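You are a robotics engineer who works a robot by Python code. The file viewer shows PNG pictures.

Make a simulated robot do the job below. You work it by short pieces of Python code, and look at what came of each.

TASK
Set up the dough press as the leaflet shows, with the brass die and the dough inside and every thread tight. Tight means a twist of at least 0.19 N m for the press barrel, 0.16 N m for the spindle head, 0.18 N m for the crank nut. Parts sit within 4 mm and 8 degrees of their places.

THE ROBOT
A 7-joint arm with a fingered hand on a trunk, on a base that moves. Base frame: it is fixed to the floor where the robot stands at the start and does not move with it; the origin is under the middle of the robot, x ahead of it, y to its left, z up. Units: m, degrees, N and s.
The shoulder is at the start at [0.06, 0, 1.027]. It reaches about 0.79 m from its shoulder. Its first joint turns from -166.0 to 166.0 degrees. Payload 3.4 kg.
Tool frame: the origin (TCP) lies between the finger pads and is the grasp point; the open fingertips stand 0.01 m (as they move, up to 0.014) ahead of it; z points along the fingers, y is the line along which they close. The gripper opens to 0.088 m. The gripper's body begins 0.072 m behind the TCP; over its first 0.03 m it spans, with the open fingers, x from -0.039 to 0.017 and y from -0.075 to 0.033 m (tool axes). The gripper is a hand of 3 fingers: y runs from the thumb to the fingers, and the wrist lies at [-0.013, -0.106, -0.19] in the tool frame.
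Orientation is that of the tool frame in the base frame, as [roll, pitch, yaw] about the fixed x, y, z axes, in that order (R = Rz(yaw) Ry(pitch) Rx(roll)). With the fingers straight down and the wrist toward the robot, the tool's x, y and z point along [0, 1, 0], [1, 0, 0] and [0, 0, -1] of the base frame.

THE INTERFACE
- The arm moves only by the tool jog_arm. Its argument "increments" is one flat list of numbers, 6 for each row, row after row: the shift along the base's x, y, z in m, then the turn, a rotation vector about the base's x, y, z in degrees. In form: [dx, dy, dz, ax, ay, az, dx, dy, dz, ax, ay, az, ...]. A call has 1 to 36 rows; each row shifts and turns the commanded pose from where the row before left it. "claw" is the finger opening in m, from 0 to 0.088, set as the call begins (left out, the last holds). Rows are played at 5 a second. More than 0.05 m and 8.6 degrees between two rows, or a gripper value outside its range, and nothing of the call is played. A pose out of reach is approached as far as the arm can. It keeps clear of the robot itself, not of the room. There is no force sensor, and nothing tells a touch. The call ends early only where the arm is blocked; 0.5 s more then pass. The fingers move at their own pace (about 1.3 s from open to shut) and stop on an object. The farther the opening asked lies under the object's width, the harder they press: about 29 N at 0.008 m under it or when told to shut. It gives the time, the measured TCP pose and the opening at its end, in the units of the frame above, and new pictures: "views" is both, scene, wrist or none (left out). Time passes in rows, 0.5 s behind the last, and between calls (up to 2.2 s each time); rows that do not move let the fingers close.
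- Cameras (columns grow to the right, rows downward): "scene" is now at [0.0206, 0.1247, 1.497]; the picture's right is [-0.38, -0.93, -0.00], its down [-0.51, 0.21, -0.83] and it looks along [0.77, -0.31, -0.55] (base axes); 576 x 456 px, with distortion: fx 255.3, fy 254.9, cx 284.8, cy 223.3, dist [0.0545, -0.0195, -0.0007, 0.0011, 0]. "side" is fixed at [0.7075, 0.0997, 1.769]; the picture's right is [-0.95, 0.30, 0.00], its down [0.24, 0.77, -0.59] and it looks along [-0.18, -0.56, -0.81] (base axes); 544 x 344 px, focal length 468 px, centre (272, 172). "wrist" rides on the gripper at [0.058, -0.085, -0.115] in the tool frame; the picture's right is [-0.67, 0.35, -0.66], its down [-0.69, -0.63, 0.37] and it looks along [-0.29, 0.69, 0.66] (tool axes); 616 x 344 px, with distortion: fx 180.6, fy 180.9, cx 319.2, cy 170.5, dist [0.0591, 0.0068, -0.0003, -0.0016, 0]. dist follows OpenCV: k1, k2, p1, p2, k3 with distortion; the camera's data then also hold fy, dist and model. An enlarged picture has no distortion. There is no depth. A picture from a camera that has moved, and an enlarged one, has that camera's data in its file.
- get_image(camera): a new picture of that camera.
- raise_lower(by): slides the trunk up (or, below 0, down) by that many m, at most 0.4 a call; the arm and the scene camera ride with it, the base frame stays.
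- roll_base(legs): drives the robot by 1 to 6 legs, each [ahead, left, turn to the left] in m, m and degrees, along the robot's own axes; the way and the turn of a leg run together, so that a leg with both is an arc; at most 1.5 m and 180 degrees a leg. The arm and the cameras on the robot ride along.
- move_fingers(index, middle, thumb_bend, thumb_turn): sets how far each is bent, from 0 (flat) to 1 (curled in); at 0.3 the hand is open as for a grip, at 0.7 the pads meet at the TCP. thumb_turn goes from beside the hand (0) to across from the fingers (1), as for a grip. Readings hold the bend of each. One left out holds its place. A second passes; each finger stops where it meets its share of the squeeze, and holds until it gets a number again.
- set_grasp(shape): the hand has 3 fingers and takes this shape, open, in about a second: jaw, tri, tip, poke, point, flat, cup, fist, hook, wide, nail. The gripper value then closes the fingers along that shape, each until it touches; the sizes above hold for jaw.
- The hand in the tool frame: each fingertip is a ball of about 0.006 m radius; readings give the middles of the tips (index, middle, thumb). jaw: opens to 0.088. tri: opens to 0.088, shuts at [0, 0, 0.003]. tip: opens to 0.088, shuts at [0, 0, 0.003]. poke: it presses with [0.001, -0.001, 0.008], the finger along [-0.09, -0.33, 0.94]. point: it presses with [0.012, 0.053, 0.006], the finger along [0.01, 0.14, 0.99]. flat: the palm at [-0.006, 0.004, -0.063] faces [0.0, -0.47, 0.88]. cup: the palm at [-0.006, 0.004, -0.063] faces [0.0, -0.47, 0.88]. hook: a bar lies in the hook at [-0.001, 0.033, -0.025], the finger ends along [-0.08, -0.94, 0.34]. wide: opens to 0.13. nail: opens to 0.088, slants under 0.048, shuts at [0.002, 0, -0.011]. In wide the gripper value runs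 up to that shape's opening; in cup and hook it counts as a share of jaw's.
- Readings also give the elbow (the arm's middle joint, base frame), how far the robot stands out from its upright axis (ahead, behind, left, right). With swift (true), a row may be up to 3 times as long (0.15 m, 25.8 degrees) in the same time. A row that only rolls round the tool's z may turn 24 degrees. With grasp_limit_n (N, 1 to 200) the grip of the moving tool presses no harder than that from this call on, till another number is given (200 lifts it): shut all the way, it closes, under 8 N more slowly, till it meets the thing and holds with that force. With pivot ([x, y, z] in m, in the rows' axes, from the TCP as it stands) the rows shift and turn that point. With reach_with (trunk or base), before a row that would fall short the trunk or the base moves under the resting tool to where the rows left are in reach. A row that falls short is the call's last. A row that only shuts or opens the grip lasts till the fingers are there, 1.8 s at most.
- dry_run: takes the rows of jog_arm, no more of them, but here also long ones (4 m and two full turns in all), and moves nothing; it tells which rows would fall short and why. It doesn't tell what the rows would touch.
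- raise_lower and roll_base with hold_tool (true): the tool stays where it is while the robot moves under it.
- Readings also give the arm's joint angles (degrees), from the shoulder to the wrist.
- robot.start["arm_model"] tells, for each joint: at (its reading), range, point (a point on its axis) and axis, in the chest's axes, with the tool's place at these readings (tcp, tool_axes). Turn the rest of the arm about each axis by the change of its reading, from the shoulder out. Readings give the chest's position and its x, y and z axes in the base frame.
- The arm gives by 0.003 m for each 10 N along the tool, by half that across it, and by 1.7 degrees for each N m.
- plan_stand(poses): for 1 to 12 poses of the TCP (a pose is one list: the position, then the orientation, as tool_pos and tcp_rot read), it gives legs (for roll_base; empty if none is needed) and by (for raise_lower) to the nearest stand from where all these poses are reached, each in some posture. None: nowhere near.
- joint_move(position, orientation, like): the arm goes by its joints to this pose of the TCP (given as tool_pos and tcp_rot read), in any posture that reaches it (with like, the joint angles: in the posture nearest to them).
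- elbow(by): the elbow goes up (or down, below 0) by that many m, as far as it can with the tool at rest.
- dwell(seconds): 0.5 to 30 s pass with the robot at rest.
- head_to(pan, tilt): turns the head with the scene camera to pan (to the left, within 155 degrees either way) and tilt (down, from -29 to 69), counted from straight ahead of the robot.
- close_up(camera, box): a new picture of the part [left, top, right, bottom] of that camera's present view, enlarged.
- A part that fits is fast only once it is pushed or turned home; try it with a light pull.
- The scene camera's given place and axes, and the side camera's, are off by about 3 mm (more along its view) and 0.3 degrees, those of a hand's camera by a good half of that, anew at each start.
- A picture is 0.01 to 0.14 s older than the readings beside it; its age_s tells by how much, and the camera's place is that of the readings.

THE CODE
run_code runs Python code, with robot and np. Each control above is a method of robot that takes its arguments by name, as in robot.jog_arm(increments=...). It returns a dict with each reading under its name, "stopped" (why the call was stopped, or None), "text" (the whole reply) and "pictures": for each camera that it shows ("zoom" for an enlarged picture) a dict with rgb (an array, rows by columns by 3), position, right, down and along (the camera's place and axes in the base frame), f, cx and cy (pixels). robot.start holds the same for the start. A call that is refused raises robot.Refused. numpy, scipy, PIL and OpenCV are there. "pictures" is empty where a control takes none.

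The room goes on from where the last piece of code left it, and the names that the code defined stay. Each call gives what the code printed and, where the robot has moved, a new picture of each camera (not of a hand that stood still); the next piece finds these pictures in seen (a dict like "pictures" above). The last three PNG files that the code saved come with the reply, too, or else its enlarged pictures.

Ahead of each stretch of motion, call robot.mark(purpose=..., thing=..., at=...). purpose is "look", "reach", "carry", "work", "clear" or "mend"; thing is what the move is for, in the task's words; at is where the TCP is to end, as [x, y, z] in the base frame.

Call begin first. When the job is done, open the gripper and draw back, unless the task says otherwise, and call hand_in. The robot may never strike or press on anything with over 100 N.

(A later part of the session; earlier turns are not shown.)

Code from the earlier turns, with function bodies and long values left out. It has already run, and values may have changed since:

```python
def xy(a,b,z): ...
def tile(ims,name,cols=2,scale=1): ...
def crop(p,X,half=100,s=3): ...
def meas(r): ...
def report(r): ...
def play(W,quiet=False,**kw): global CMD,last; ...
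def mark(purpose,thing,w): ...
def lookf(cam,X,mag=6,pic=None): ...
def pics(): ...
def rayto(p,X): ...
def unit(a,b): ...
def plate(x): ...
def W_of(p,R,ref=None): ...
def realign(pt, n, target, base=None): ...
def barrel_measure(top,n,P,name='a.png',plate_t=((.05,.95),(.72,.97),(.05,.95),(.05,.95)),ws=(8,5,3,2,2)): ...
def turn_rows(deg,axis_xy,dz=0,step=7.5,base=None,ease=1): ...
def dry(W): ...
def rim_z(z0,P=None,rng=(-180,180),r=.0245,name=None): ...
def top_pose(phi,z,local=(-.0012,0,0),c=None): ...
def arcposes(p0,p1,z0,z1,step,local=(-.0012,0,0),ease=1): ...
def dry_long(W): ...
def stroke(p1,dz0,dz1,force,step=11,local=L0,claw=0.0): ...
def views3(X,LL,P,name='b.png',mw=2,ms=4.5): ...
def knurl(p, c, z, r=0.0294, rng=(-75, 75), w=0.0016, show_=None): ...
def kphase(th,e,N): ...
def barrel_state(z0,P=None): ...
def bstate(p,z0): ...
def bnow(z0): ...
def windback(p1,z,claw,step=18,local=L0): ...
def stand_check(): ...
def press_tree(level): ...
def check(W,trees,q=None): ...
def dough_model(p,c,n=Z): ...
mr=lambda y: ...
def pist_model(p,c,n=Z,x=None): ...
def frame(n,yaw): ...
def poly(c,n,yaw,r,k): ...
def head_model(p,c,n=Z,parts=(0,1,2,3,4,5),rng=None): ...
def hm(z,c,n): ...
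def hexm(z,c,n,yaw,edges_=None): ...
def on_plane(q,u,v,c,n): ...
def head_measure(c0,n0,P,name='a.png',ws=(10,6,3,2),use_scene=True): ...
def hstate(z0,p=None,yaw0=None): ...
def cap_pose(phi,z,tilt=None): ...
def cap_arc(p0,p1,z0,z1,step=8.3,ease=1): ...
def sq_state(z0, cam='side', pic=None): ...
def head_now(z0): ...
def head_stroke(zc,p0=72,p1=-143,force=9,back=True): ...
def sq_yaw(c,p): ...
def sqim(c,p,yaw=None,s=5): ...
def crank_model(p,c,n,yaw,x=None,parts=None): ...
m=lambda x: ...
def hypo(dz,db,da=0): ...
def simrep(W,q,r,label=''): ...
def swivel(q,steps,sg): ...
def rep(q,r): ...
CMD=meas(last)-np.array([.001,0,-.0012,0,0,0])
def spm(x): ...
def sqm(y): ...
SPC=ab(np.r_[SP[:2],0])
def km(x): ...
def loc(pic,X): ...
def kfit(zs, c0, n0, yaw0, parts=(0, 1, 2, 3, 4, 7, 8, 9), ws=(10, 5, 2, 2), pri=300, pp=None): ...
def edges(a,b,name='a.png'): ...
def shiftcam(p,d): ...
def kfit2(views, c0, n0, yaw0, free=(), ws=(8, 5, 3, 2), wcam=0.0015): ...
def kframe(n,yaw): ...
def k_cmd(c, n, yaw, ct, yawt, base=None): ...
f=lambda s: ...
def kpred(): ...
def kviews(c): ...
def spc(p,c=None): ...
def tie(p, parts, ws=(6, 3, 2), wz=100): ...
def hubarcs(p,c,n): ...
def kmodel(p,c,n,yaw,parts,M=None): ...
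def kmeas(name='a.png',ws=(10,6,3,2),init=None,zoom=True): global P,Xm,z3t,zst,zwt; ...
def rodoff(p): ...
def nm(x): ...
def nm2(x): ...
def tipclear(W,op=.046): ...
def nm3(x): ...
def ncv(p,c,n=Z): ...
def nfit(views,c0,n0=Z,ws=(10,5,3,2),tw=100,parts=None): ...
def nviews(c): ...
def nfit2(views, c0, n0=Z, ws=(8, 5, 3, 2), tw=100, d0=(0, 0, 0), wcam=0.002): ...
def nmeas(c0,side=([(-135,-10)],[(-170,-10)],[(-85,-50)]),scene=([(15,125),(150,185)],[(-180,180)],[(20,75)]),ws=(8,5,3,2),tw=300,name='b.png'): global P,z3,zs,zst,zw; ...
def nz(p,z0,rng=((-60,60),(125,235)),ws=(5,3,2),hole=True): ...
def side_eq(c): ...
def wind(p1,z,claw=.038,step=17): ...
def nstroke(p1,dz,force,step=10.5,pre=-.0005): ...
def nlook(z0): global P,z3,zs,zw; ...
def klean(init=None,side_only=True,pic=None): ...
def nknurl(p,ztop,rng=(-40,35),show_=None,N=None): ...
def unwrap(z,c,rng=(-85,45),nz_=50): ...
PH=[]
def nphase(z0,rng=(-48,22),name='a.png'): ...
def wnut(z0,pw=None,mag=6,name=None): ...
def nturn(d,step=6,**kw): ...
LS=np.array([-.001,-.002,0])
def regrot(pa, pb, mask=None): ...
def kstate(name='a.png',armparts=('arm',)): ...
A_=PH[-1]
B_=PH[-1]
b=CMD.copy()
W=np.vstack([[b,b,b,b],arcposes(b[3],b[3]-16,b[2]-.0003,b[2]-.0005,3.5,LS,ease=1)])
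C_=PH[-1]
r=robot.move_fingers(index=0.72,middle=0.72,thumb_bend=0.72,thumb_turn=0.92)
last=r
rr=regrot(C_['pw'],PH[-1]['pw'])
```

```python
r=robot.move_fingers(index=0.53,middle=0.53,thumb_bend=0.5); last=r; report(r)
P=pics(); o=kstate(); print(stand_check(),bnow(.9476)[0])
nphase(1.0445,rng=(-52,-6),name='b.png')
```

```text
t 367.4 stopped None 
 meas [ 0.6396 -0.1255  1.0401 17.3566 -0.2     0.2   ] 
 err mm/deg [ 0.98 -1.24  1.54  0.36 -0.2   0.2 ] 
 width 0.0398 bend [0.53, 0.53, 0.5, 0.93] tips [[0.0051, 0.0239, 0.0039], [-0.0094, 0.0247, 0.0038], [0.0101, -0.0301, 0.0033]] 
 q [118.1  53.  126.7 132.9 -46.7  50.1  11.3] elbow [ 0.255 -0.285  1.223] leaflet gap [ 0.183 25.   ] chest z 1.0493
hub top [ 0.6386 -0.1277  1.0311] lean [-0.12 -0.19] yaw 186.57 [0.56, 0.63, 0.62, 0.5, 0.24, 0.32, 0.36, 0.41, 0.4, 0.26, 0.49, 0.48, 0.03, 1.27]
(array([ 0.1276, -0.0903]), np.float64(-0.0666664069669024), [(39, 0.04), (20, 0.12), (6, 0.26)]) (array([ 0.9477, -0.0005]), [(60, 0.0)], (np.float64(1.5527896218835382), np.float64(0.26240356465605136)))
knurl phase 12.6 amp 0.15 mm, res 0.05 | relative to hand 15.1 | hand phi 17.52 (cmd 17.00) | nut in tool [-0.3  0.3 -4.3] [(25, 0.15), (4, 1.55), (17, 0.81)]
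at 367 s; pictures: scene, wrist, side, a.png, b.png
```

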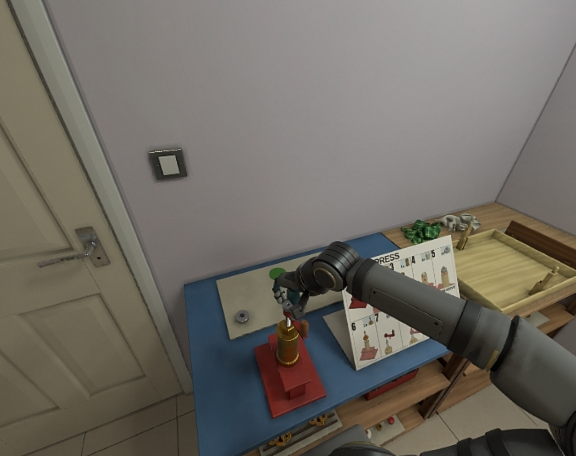

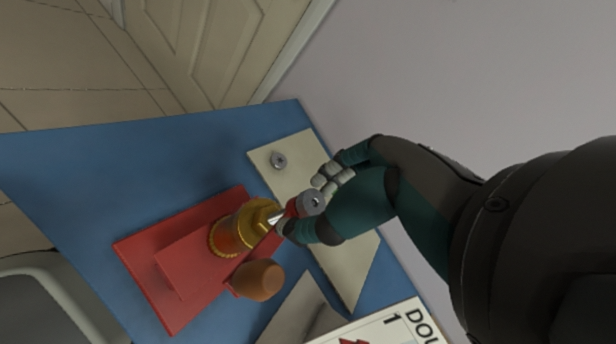

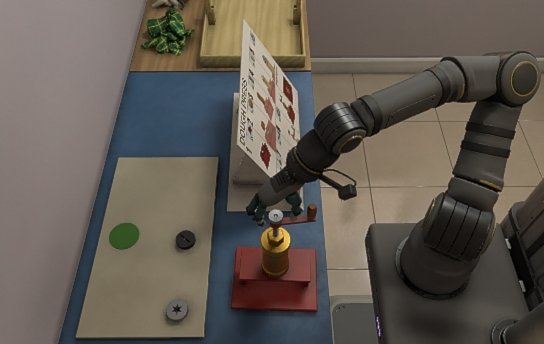

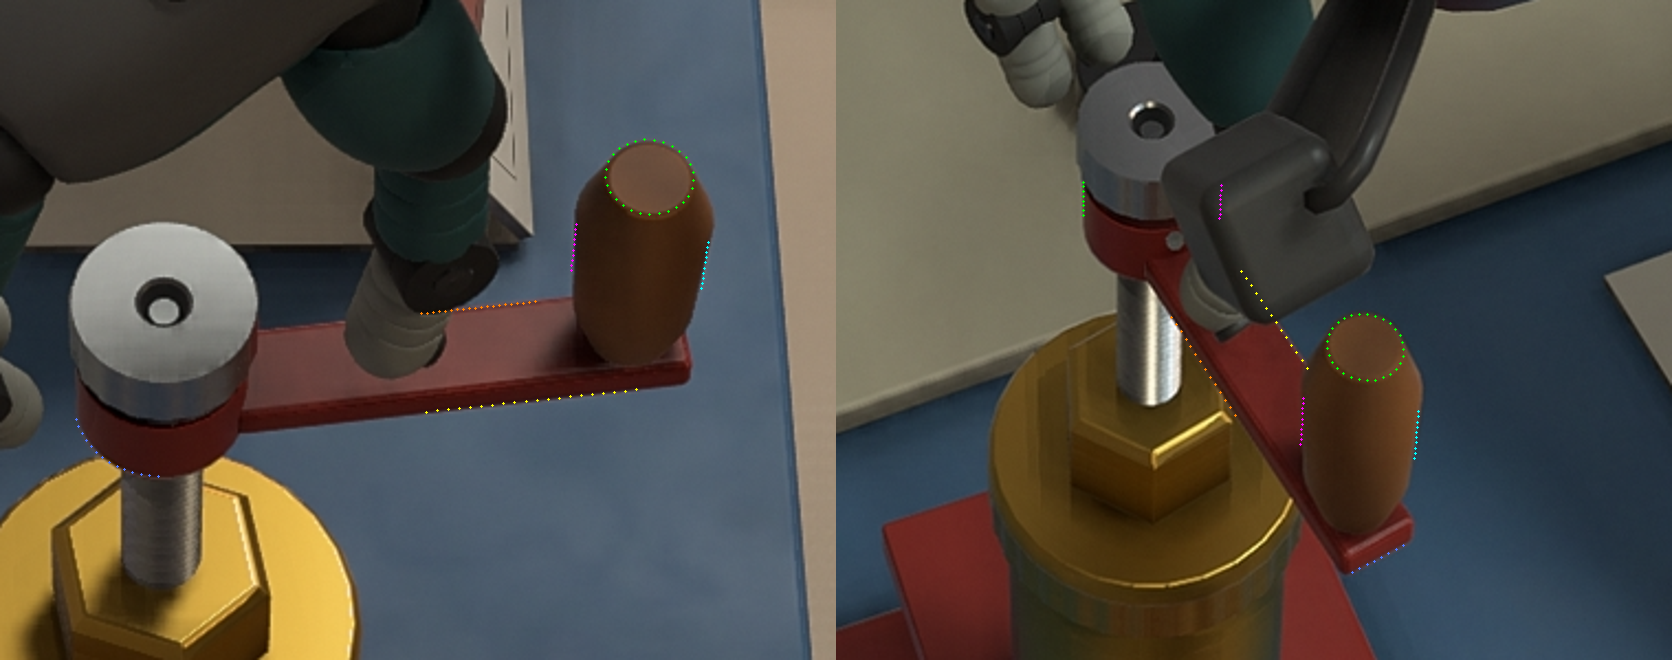

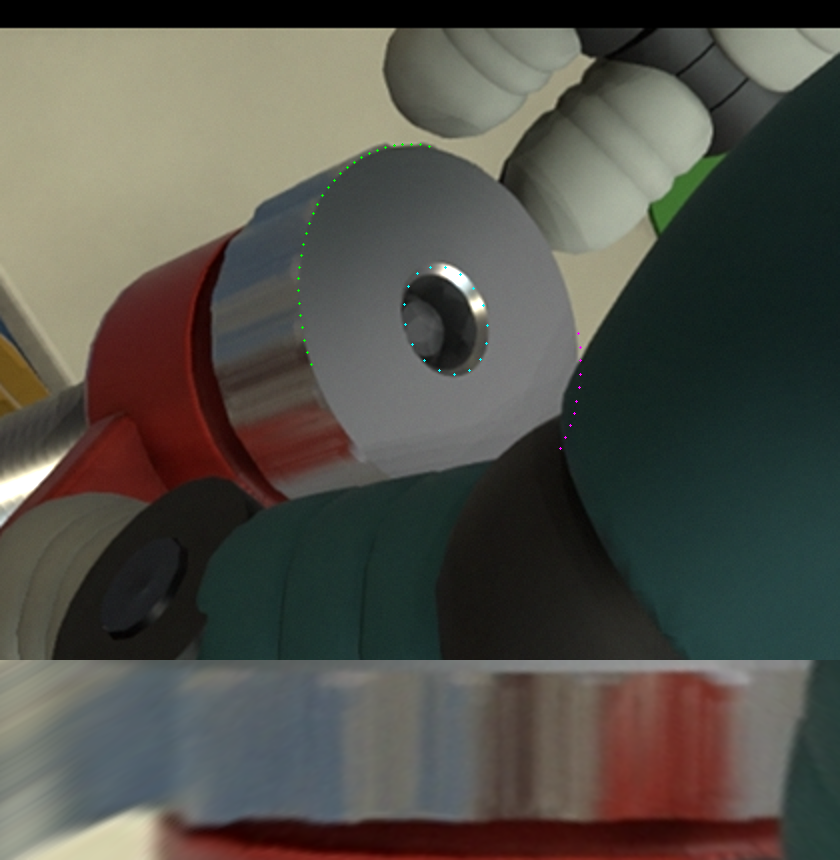

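```python
r=play([CMD+[0,0,.0012,0,0,0],CMD+[0,0,.0012,0,0,0]],claw=.036,quiet=True); print(meas(last),last['fingertips'])
nphase(1.0445,rng=(-52,-6)); F_=PH[-1]
r=robot.move_fingers(index=0.72,middle=0.72,thumb_bend=0.72); last=r; report(r)
nphase(1.0445,rng=(-52,-6),name='b.png')
rr=regrot(F_['pw'],PH[-1]['pw']); print('turn, shift',rr,'twist N m',rr[0][2]/1.7)
```

```text
[ 0.6394 -0.1258  1.0421 17.3566 -0.2     0.2   ] [[0.0051, 0.0229, 0.0024], [-0.0086, 0.0235, 0.004], [-0.0003, -0.025, 0.0032]]
knurl phase 12.3 amp 0.14 mm, res 0.05 | relative to hand 14.9 | hand phi 17.38 (cmd 17.00) | nut in tool [-0.4  0.7 -2.5] [(24, 0.15), (10, 0.24), (17, 1.17)]
t 369.4 stopped None 
 meas [ 0.6393 -0.125   1.0415 17.3566 -0.2     0.2   ] 
 err mm/deg [ 0.71 -0.7   1.74  0.36 -0.2   0.2 ] 
 width 0.016 bend [0.61, 0.63, 0.7, 1.0] tips [[0.0056, 0.0143, 0.0049], [-0.0105, 0.0122, 0.005], [-0.0003, -0.0163, 0.0049]] 
 q [118.   53.  126.9 132.6 -46.5  50.5  11.2] elbow [ 0.255 -0.285  1.223] leaflet gap [ 0.184 25.   ] chest z 1.0494
knurl phase 12.8 amp 0.14 mm, res 0.06 | relative to hand 15.4 | hand phi 17.38 (cmd 17.00) | nut in tool [-1.2  2.  -0.4] [(25, 0.07), (7, 0.54), (15, 1.41)]
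turn, shift (array([0.015, 0.042, 0.   ]), array([ 0.09, -0.48, -0.32]), 85) twist N m 0.0
at 369 s; pictures: scene, wrist, side, a.png, b.png
```

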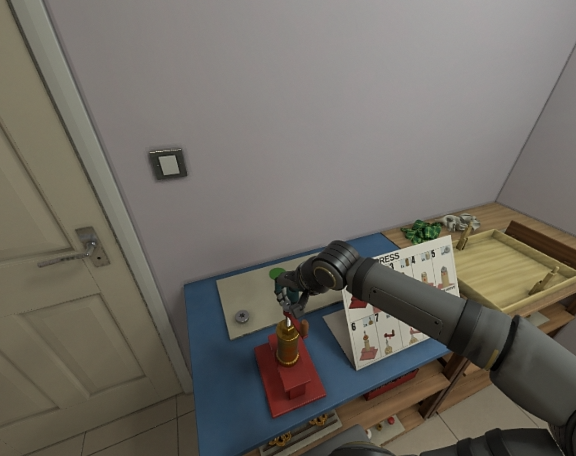

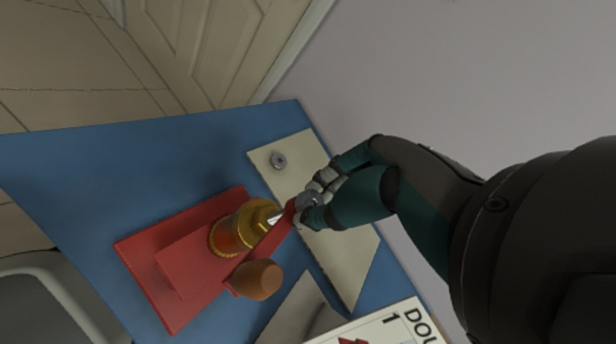

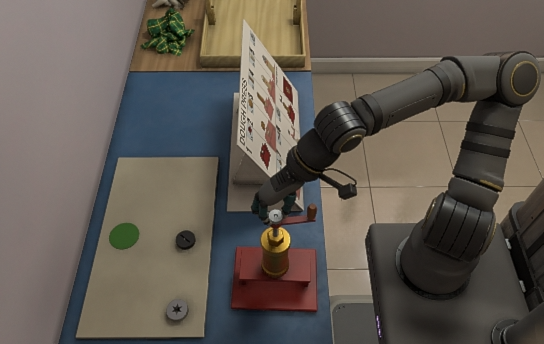

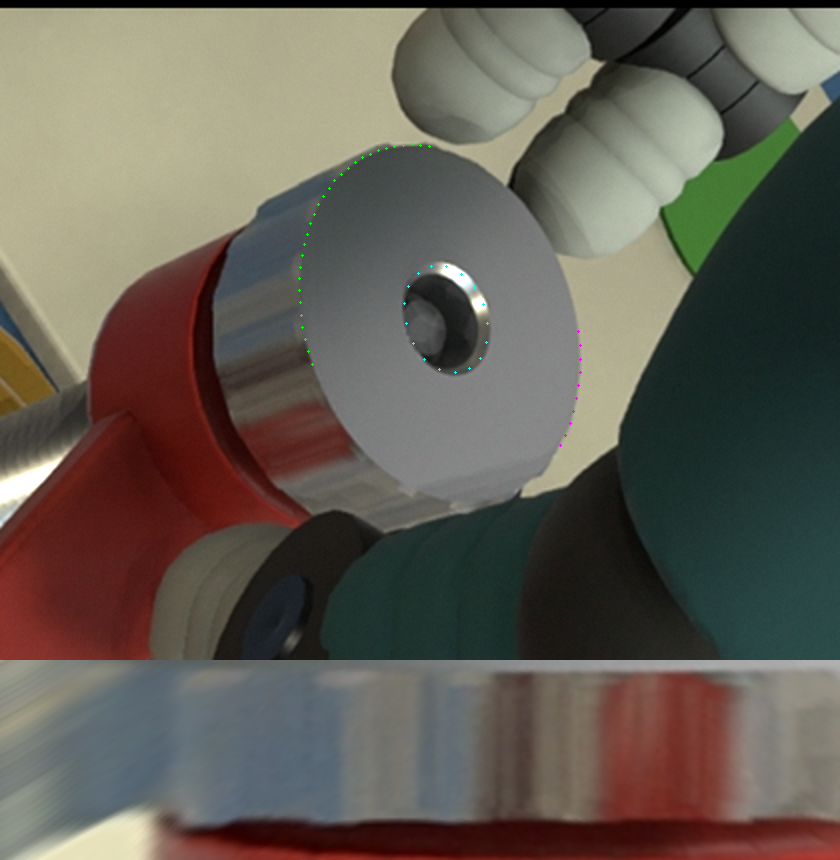

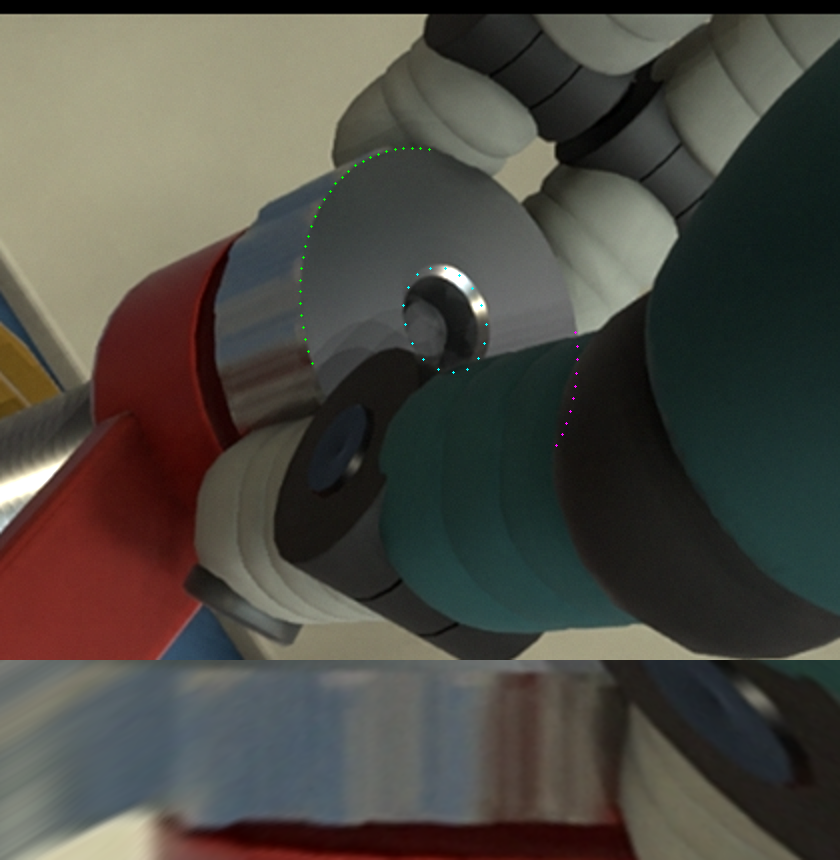

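```python
r=nturn(12,step=3)
nphase(1.0445,rng=(-52,-6),name='b.png'); G_=PH[-1]
o=kstate()
```

```text
t 370.9 stopped None 
 meas [ 0.639  -0.1245  1.041   5.4566  0.1     0.1   ] 
 err mm/deg [0.05 0.18 1.28 0.46 0.1  0.1 ] 
 width 0.0162 bend [0.62, 0.62, 0.7, 1.0] tips [[0.006, 0.0136, 0.0046], [-0.0099, 0.0129, 0.005], [-0.0054, -0.0158, 0.0052]] 
 q [123.8  46.9 132.4 134.8 -48.1  48.1  25.7] elbow [ 0.245 -0.259  1.247] leaflet gap [ 0.176 25.   ] chest z 1.0488
knurl phase 12.5 amp 0.14 mm, res 0.04 | relative to hand 7.0 | hand phi 5.48 (cmd 5.00) | nut in tool [-2.   0.5 -2.5] [(24, 0.23), (10, 1.24), (17, 0.73)]
hub top [ 0.6386 -0.1278  1.031 ] lean [-0.15 -0.02] yaw 186.61 [0.5, 0.62, 0.57, 0.26, 0.49, 0.18, 0.27, 0.25, 0.5, 0.25, 0.5, 0.35, 0.47, 1.21]
at 371 s; pictures: scene, wrist, side, b.png, a.png
```

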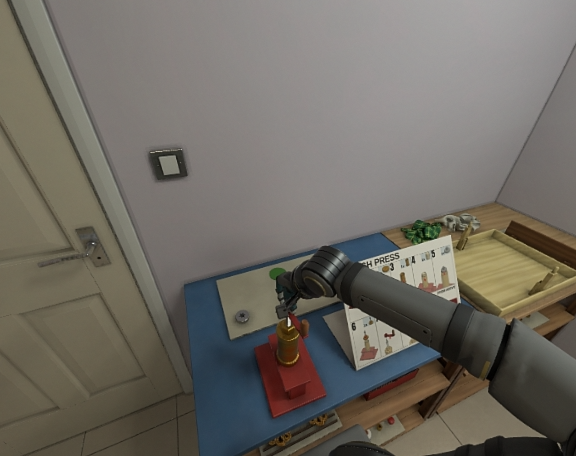

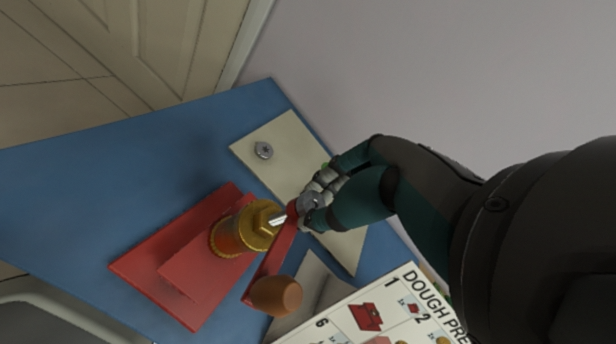

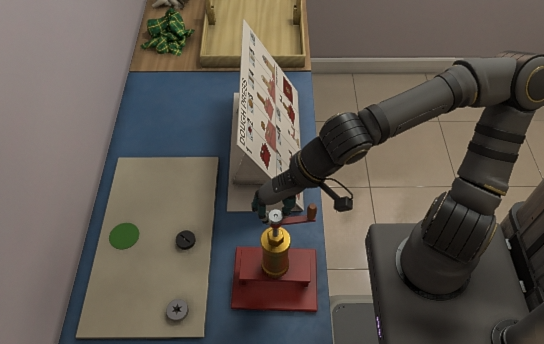

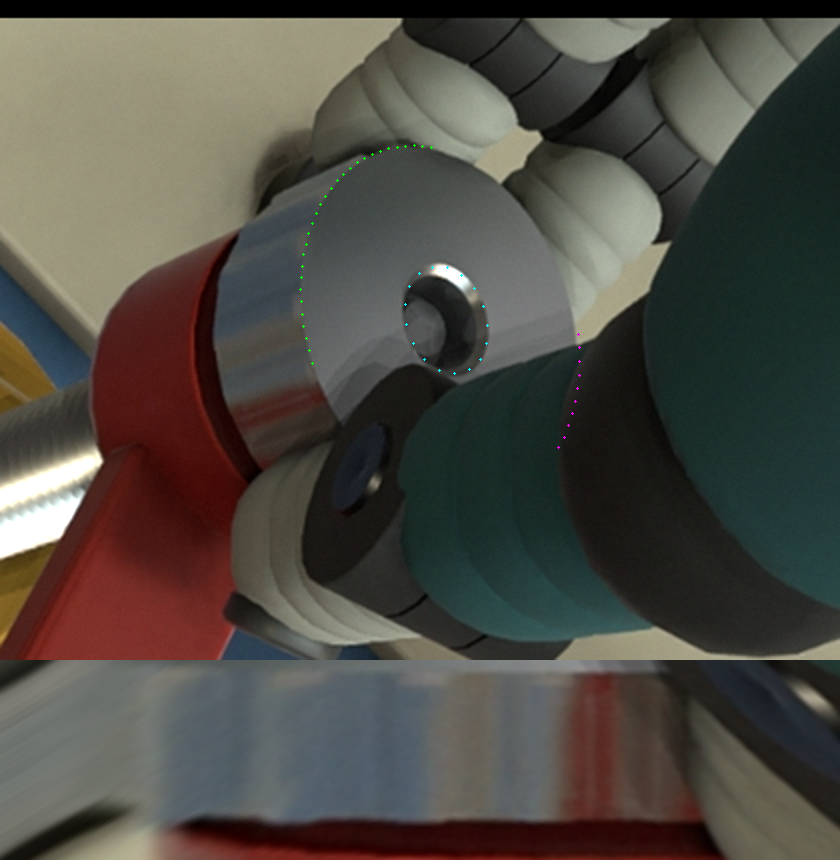

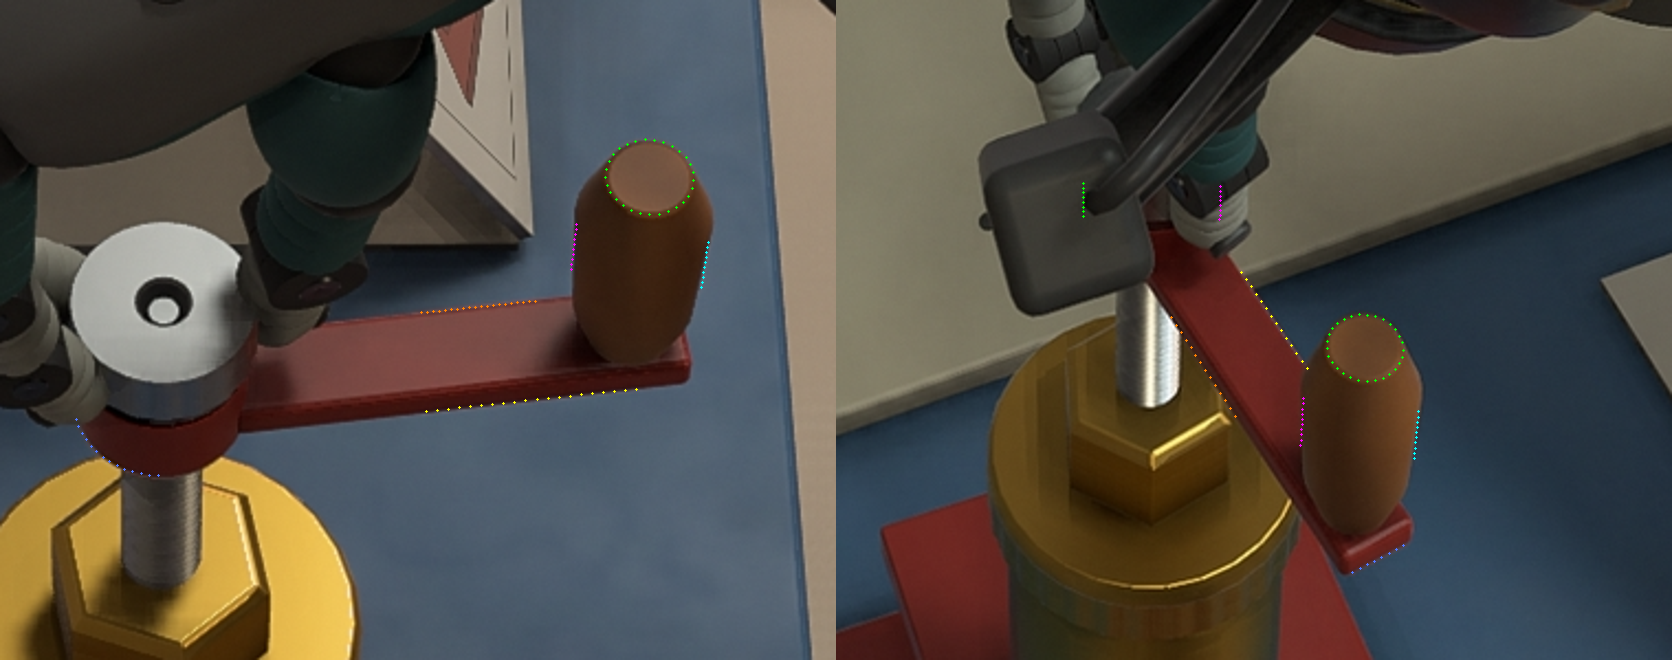

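```python
r=robot.move_fingers(index=0.54,middle=0.54,thumb_bend=0.52,thumb_turn=0.96); last=r; report(r)
nphase(1.0445,rng=(-52,-6)); F_=PH[-1]
rr=regrot(G_['pw'],F_['pw']); print('release: turn, shift',rr,'twist N m',-rr[0][2]/1.7)
```

```text
t 372.2 stopped None 
 meas [ 0.6392 -0.1256  1.0405  5.3566  0.      0.1   ] 
 err mm/deg [ 0.32 -0.99  0.78  0.36  0.    0.1 ] 
 width 0.0363 bend [0.54, 0.54, 0.53, 0.97] tips [[0.0047, 0.0234, 0.0038], [-0.0097, 0.0237, 0.0031], [0.0048, -0.0283, 0.003]] 
 q [123.9  46.8 132.3 134.9 -48.3  48.   25.7] elbow [ 0.245 -0.259  1.247] leaflet gap [ 0.173 25.   ] chest z 1.0492
knurl phase 12.3 amp 0.15 mm, res 0.05 | relative to hand 7.0 | hand phi 5.34 (cmd 5.00) | nut in tool [-0.5  0.6 -2.8] [(25, 0.18), (8, 0.24), (17, 1.02)]
release: turn, shift (array([-0.048, -0.146, -0.065]), array([-2.33, -0.41,  0.26]), 48) twist N m 0.03823529411764706
at 372 s; pictures: scene, wrist, side, a.png
```

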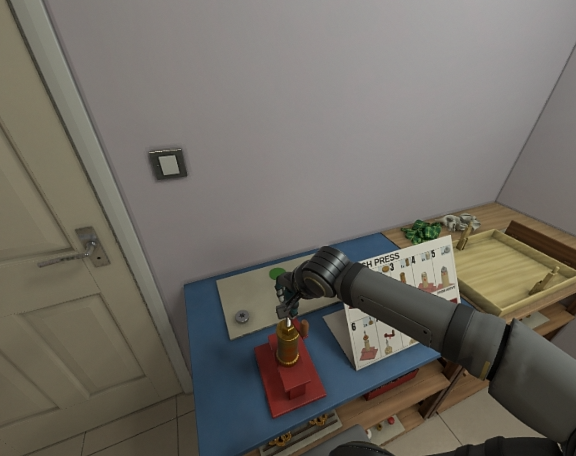

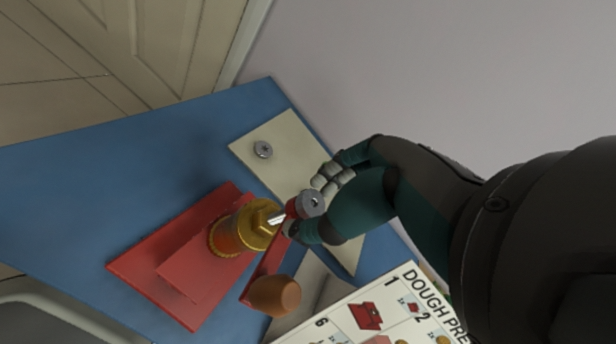

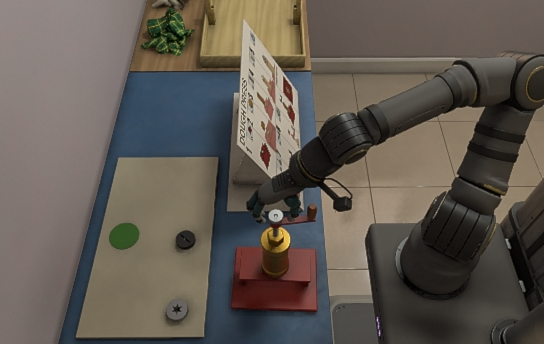

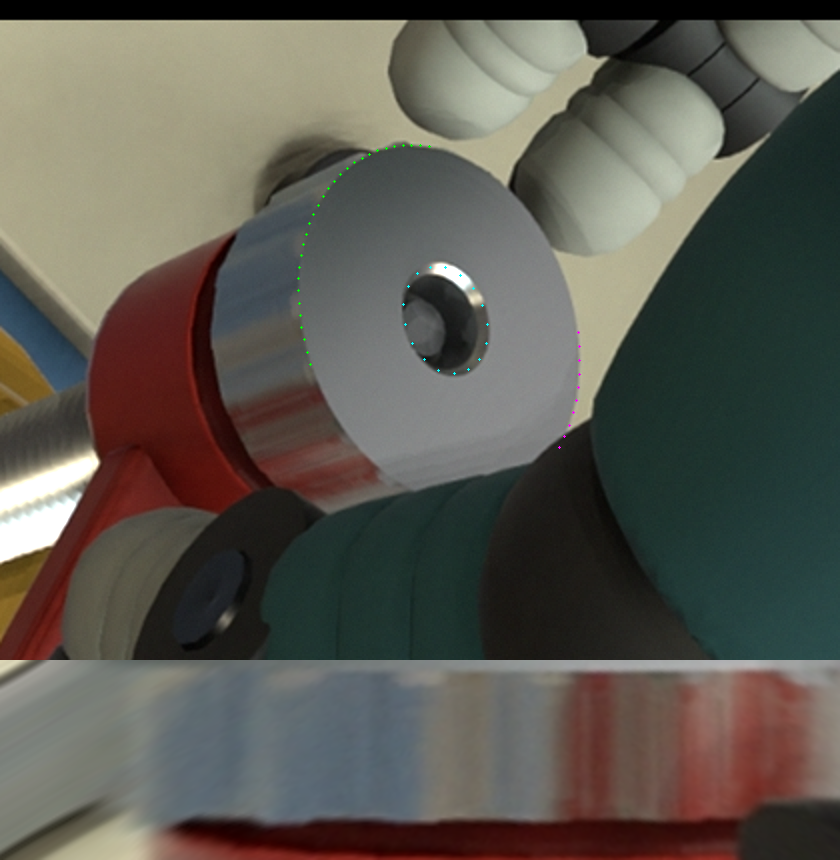

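```python
r=robot.move_fingers(index=0.72,middle=0.72,thumb_bend=0.72); last=r; report(r)
nphase(1.0445,rng=(-52,-20),name='b.png')
rr=regrot(F_['pw'],PH[-1]['pw']); print('turn, shift',rr,'twist N m',rr[0][2]/1.7)
o=kstate()
```

```text
t 373.4 stopped None 
 meas [ 0.6386 -0.1237  1.041   5.3566  0.      0.2   ] 
 err mm/deg [-0.28  0.91  1.28  0.36  0.    0.2 ] 
 width 0.0142 bend [0.61, 0.62, 0.7, 1.0] tips [[0.0059, 0.0134, 0.0045], [-0.0093, 0.0132, 0.0046], [0.003, -0.016, 0.0047]] 
 q [123.8  46.8 132.5 134.8 -48.1  48.1  25.8] elbow [ 0.245 -0.259  1.247] leaflet gap [ 0.177 25.   ] chest z 1.0506
knurl phase 12.9 amp 0.15 mm, res 0.05 | relative to hand 7.5 | hand phi 5.42 (cmd 5.00) | nut in tool [-1.5  0.  -3.3] [(24, 0.39), (1, 0.76), (10, 0.36)]
turn, shift (array([0.074, 0.004, 0.026]), array([ 1.66, -0.61, -1.07]), 55) twist N m 0.015294117647058823
hub top [ 0.6386 -0.1275  1.0313] lean [-0.34  0.01] yaw 186.78 [0.5, 0.62, 0.49, 0.28, 0.23, 0.23, 0.24, 0.25, 0.5, 0.26, 0.51, 0.26, 0.55, 0.45]
at 373 s; pictures: scene, wrist, side, b.png, a.png
```

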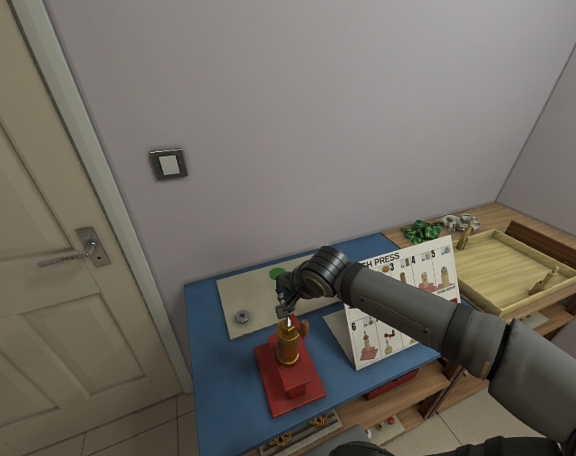

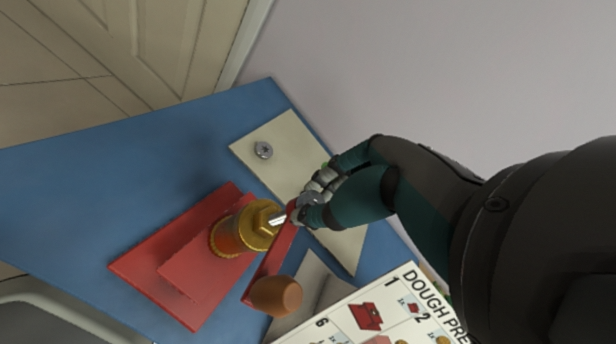

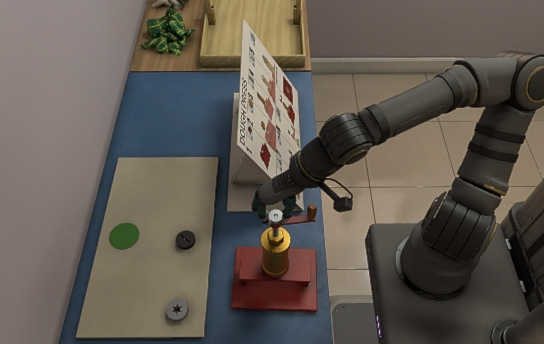

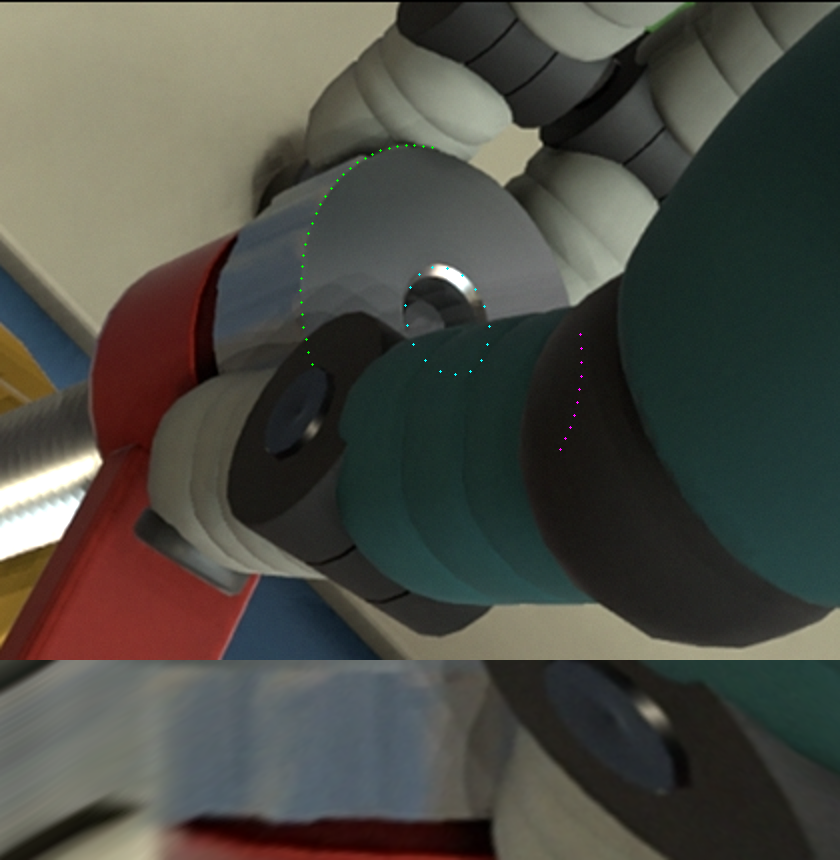

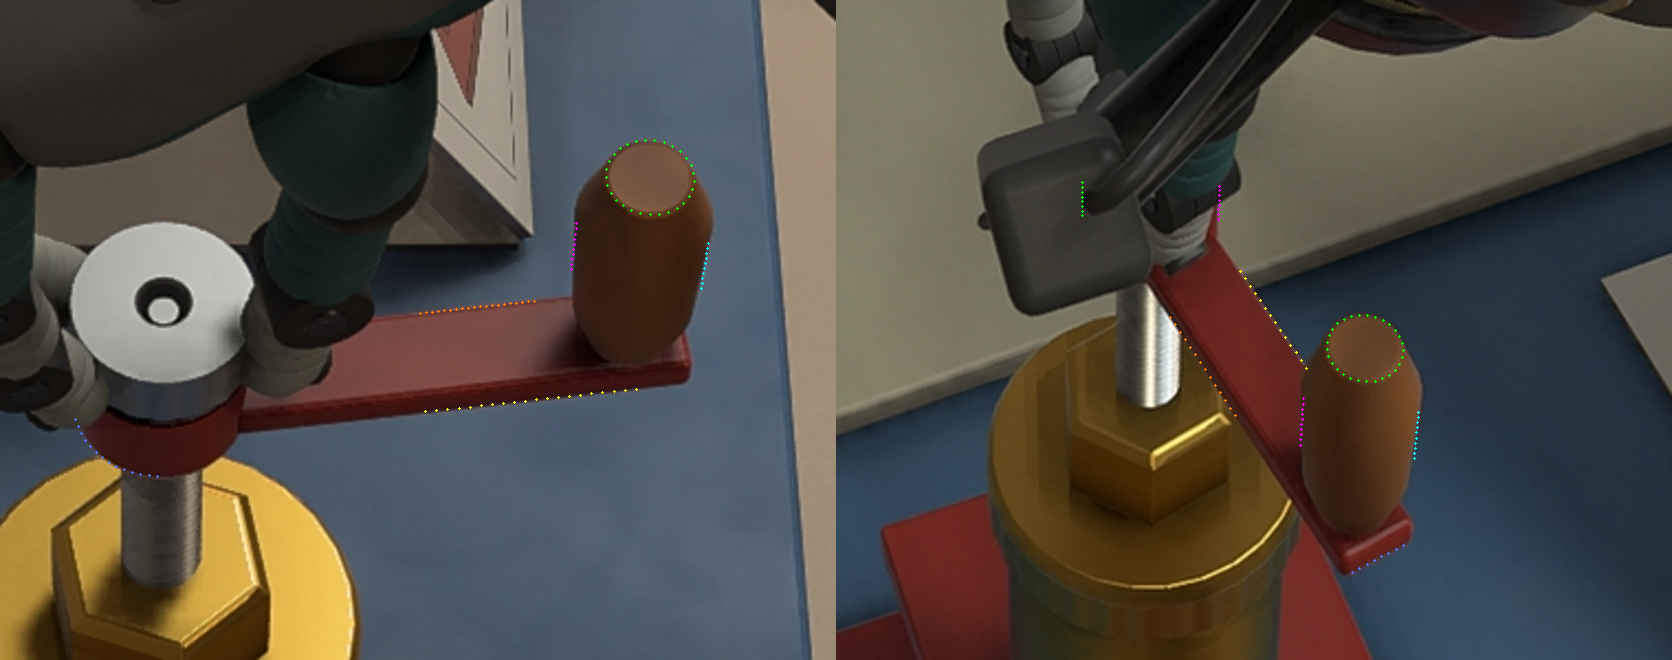

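```python
r=nturn(14,step=3)
nphase(1.0445,rng=(-52,-12),name='b.png'); G_=PH[-1]
o=kstate()
```

```text
t 375.1 stopped None 
 meas [ 0.6388 -0.1235  1.041  -8.5434 -0.1    -0.1   ] 
 err mm/deg [-0.38  1.66  1.32  0.46 -0.1  -0.1 ] 
 width 0.0151 bend [0.61, 0.61, 0.7, 1.0] tips [[0.0072, 0.0123, 0.0051], [-0.0101, 0.0142, 0.0054], [-0.0006, -0.0162, 0.0053]] 
 q [127.2  41.9 138.2 135.9 -52.5  49.9  44.7] elbow [ 0.243 -0.24   1.263] leaflet gap [ 0.166 25.   ] chest z 1.0502
knurl phase 12.8 amp 0.14 mm, res 0.05 | relative to hand 1.3 | hand phi -8.45 (cmd -9.00) | nut in tool [-3.3  2.9 -0. ] [(24, 0.22), (5, 0.59), (15, 1.03)]
hub top [ 0.6387 -0.1277  1.0312] lean [-0.29 -0.02] yaw 186.74 [0.51, 0.38, 0.5, 0.26, 0.24, 0.0, 0.25, 0.25, 0.5, 0.26, 0.26, 0.35, 0.15, 0.87]
at 375 s; pictures: scene, wrist, side, b.png, a.png
```

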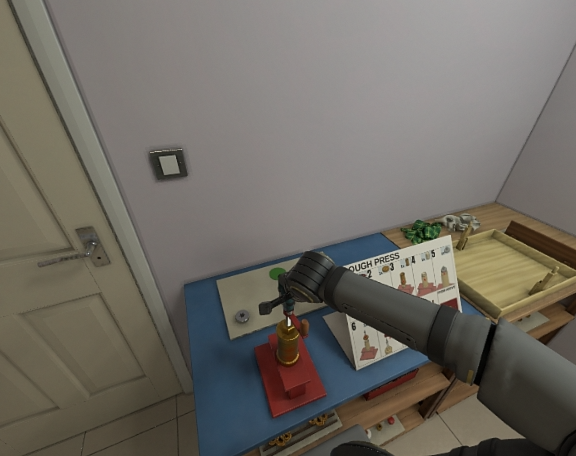

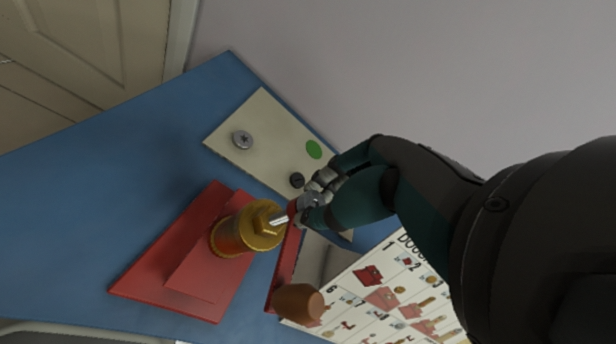

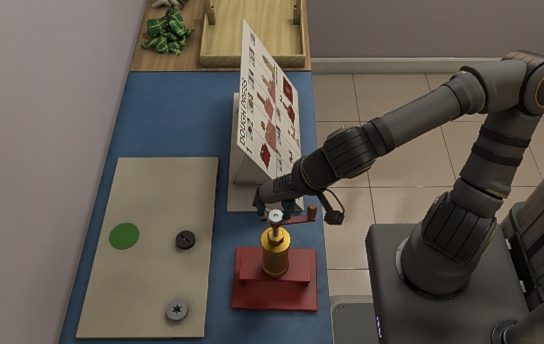

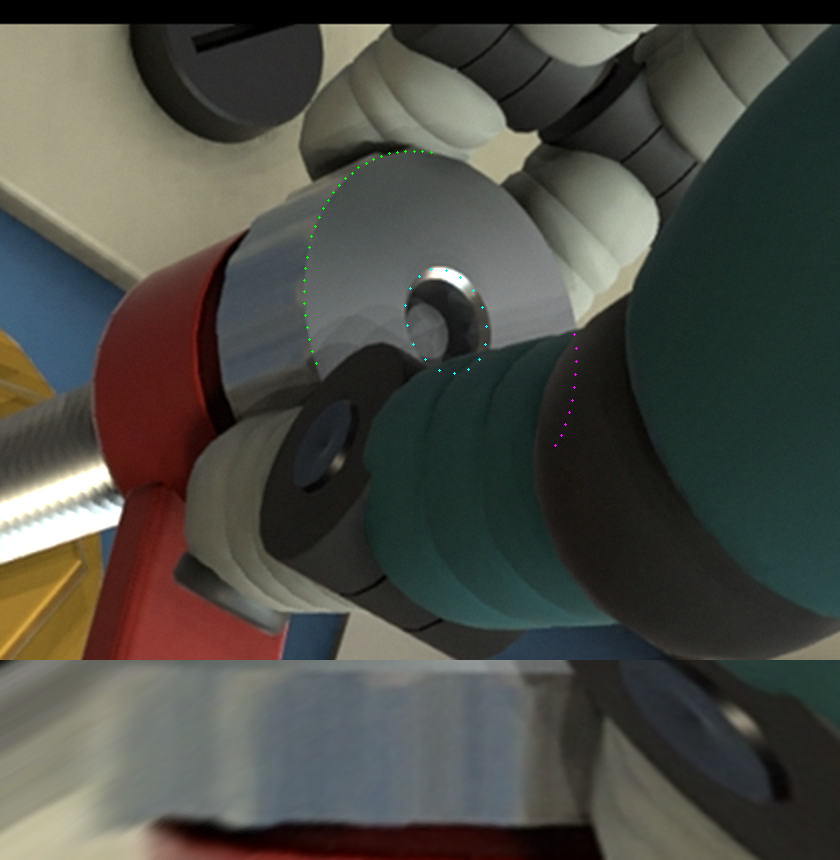

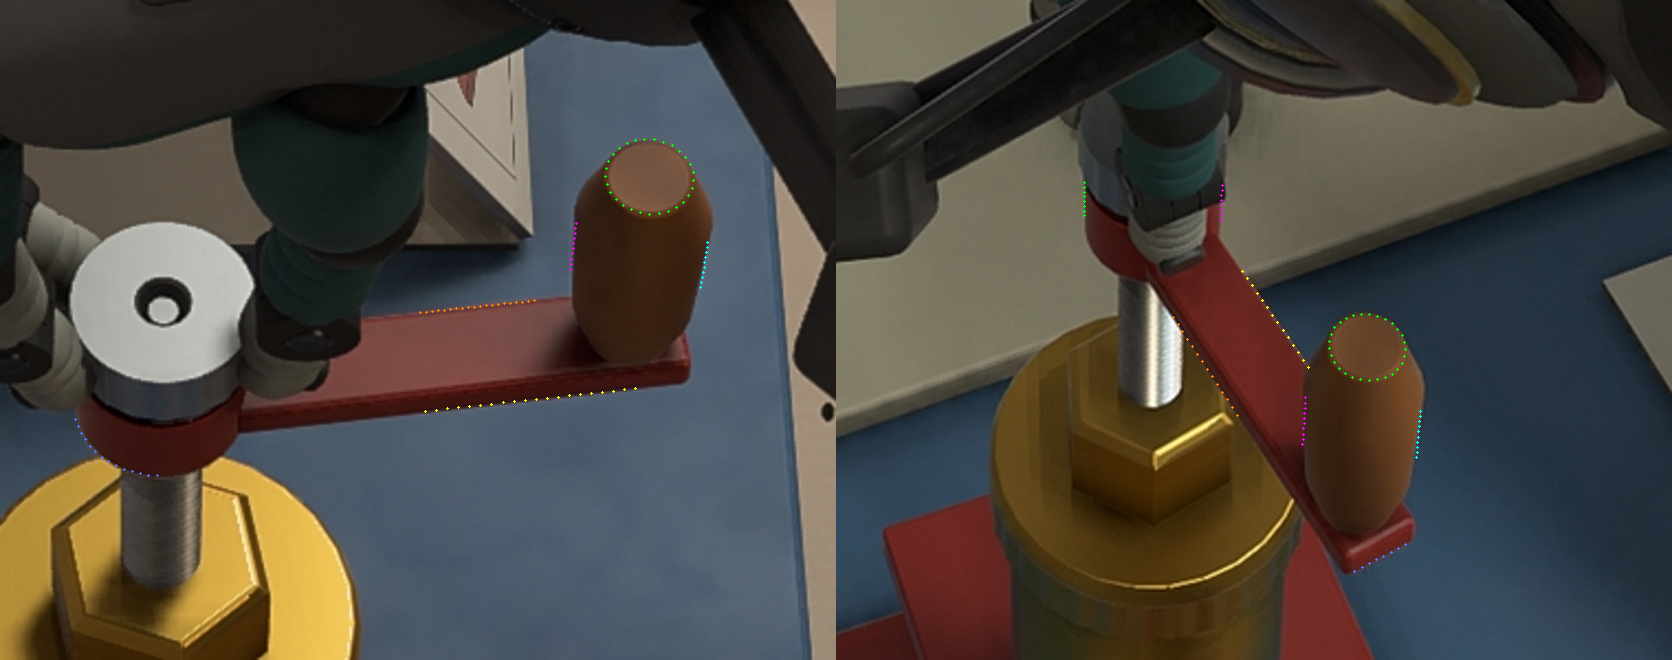

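```python
r=nturn(14,step=3)
nphase(1.0445,rng=(-52,-6),name='b.png'); G_=PH[-1]
P=pics(); z3=lookf('side',xy(SPC[0],SPC[1],1.04),6,P['side']); tile([crop(z3,xy(SPC[0],SPC[1],1.04),(150,120),3)['rgb']],'a.png',1)
```

```text
t 376.6 stopped None 
 meas [  0.6399  -0.1227   1.0402 -22.2434  -0.4     -0.1   ] 
 err mm/deg [ 0.64  2.97  0.56  0.76 -0.4  -0.1 ] 
 width 0.0155 bend [0.62, 0.6, 0.7, 1.0] tips [[0.0072, 0.0123, 0.0051], [-0.0079, 0.0155, 0.0069], [-0.005, -0.0164, 0.0039]] 
 q [122.4  39.8 139.1 135.3 -59.3  58.4  64.9] elbow [ 0.26  -0.237  1.265] leaflet gap [ 0.155 25.   ] chest z 1.0477
knurl phase 12.2 amp 0.14 mm, res 0.04 | relative to hand 14.4 | hand phi -22.20 (cmd -23.00) | nut in tool [-2.8  0.9 -2.9] [(29, 0.22), (4, 1.05), (17, 0.63)]
at 377 s; pictures: scene, wrist, side, b.png, a.png
```

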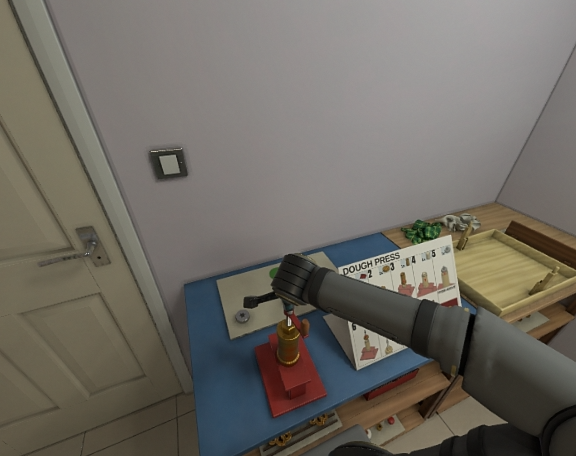

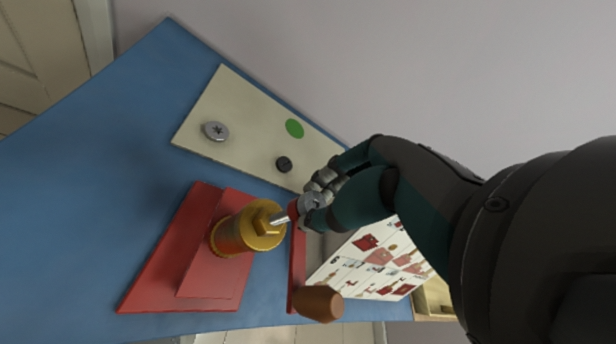

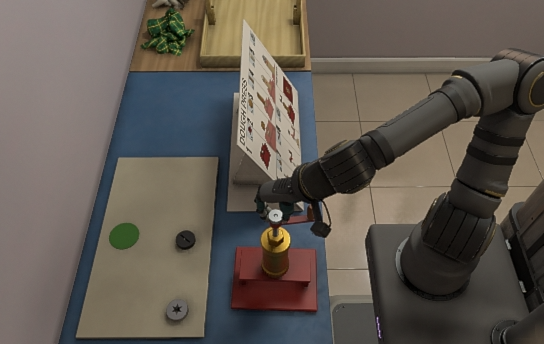

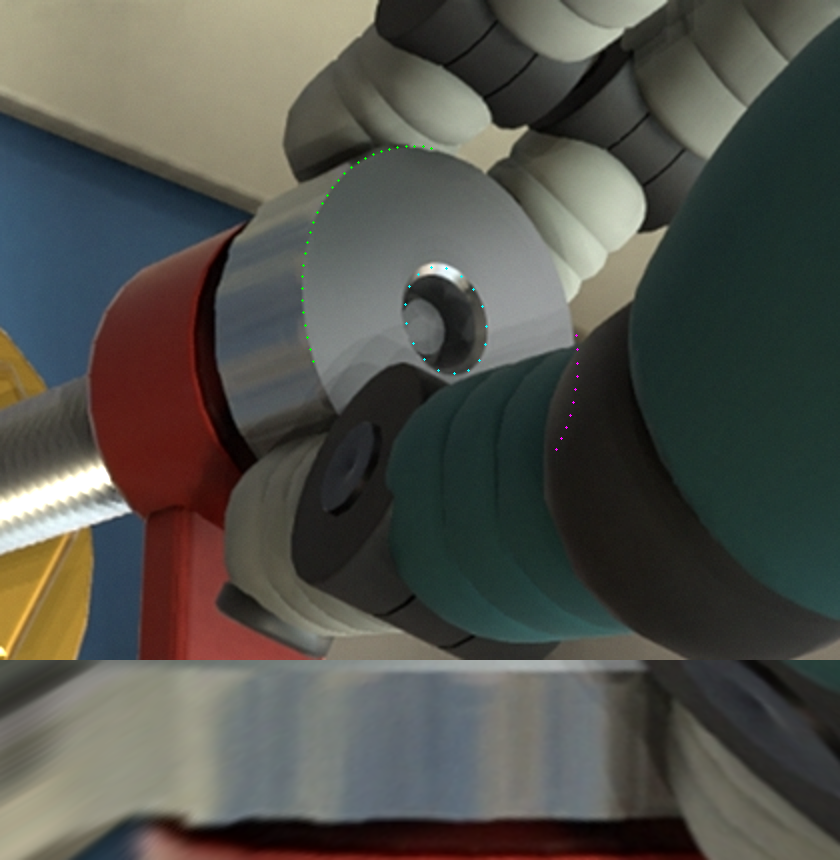

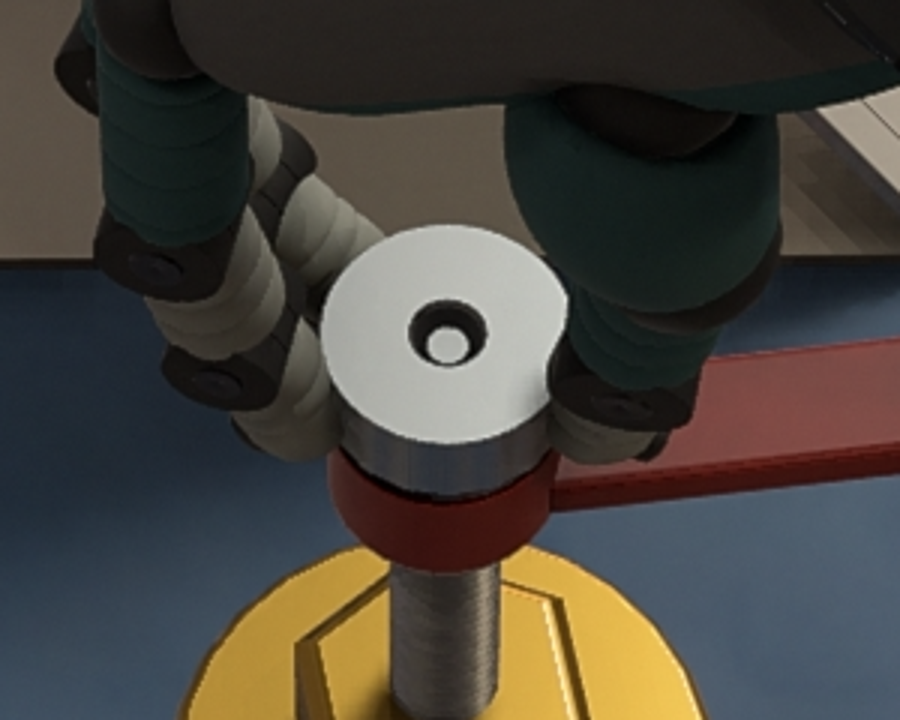

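```python
r=nturn(10,step=3)
nphase(1.0445,rng=(-52,-6),name='b.png'); G_=PH[-1]
P=pics(); z3=lookf('side',xy(SPC[0],SPC[1],1.04),6,P['side']); tile([crop(z3,xy(SPC[0],SPC[1],1.04),(150,120),3)['rgb']],'a.png',1); print(stand_check(),bnow(.9476)[0])
```

```text
t 378.3 stopped None 
 meas [  0.6398  -0.1236   1.0412 -32.3434  -0.2      0.2   ] 
 err mm/deg [ 0.61  2.5   1.58  0.66 -0.2   0.2 ] 
 width 0.0162 bend [0.63, 0.6, 0.7, 1.0] tips [[0.0066, 0.0121, 0.004], [-0.0079, 0.0155, 0.0069], [-0.0083, -0.0153, 0.0038]] 
 q [116.2  38.5 136.9 133.7 -62.5  65.9  77.9] elbow [ 0.28  -0.236  1.268] leaflet gap [ 0.148 25.   ] chest z 1.0476
knurl phase 12.0 amp 0.12 mm, res 0.06 | relative to hand 4.3 | hand phi -32.25 (cmd -33.00) | nut in tool [-3.8  1.  -2.6] [(27, 0.19), (8, 1.25), (16, 0.53)]
(array([ 0.1296, -0.1055]), np.float64(-0.07542242283575286), [(38, 0.02), (20, 0.08), (6, 0.17)]) (array([ 0.9478, -0.0004]), [(60, 0.0)], (np.float64(1.586530760902315), np.float64(0.2630929647528972)))
at 378 s; pictures: scene, wrist, side, b.png, a.png
```

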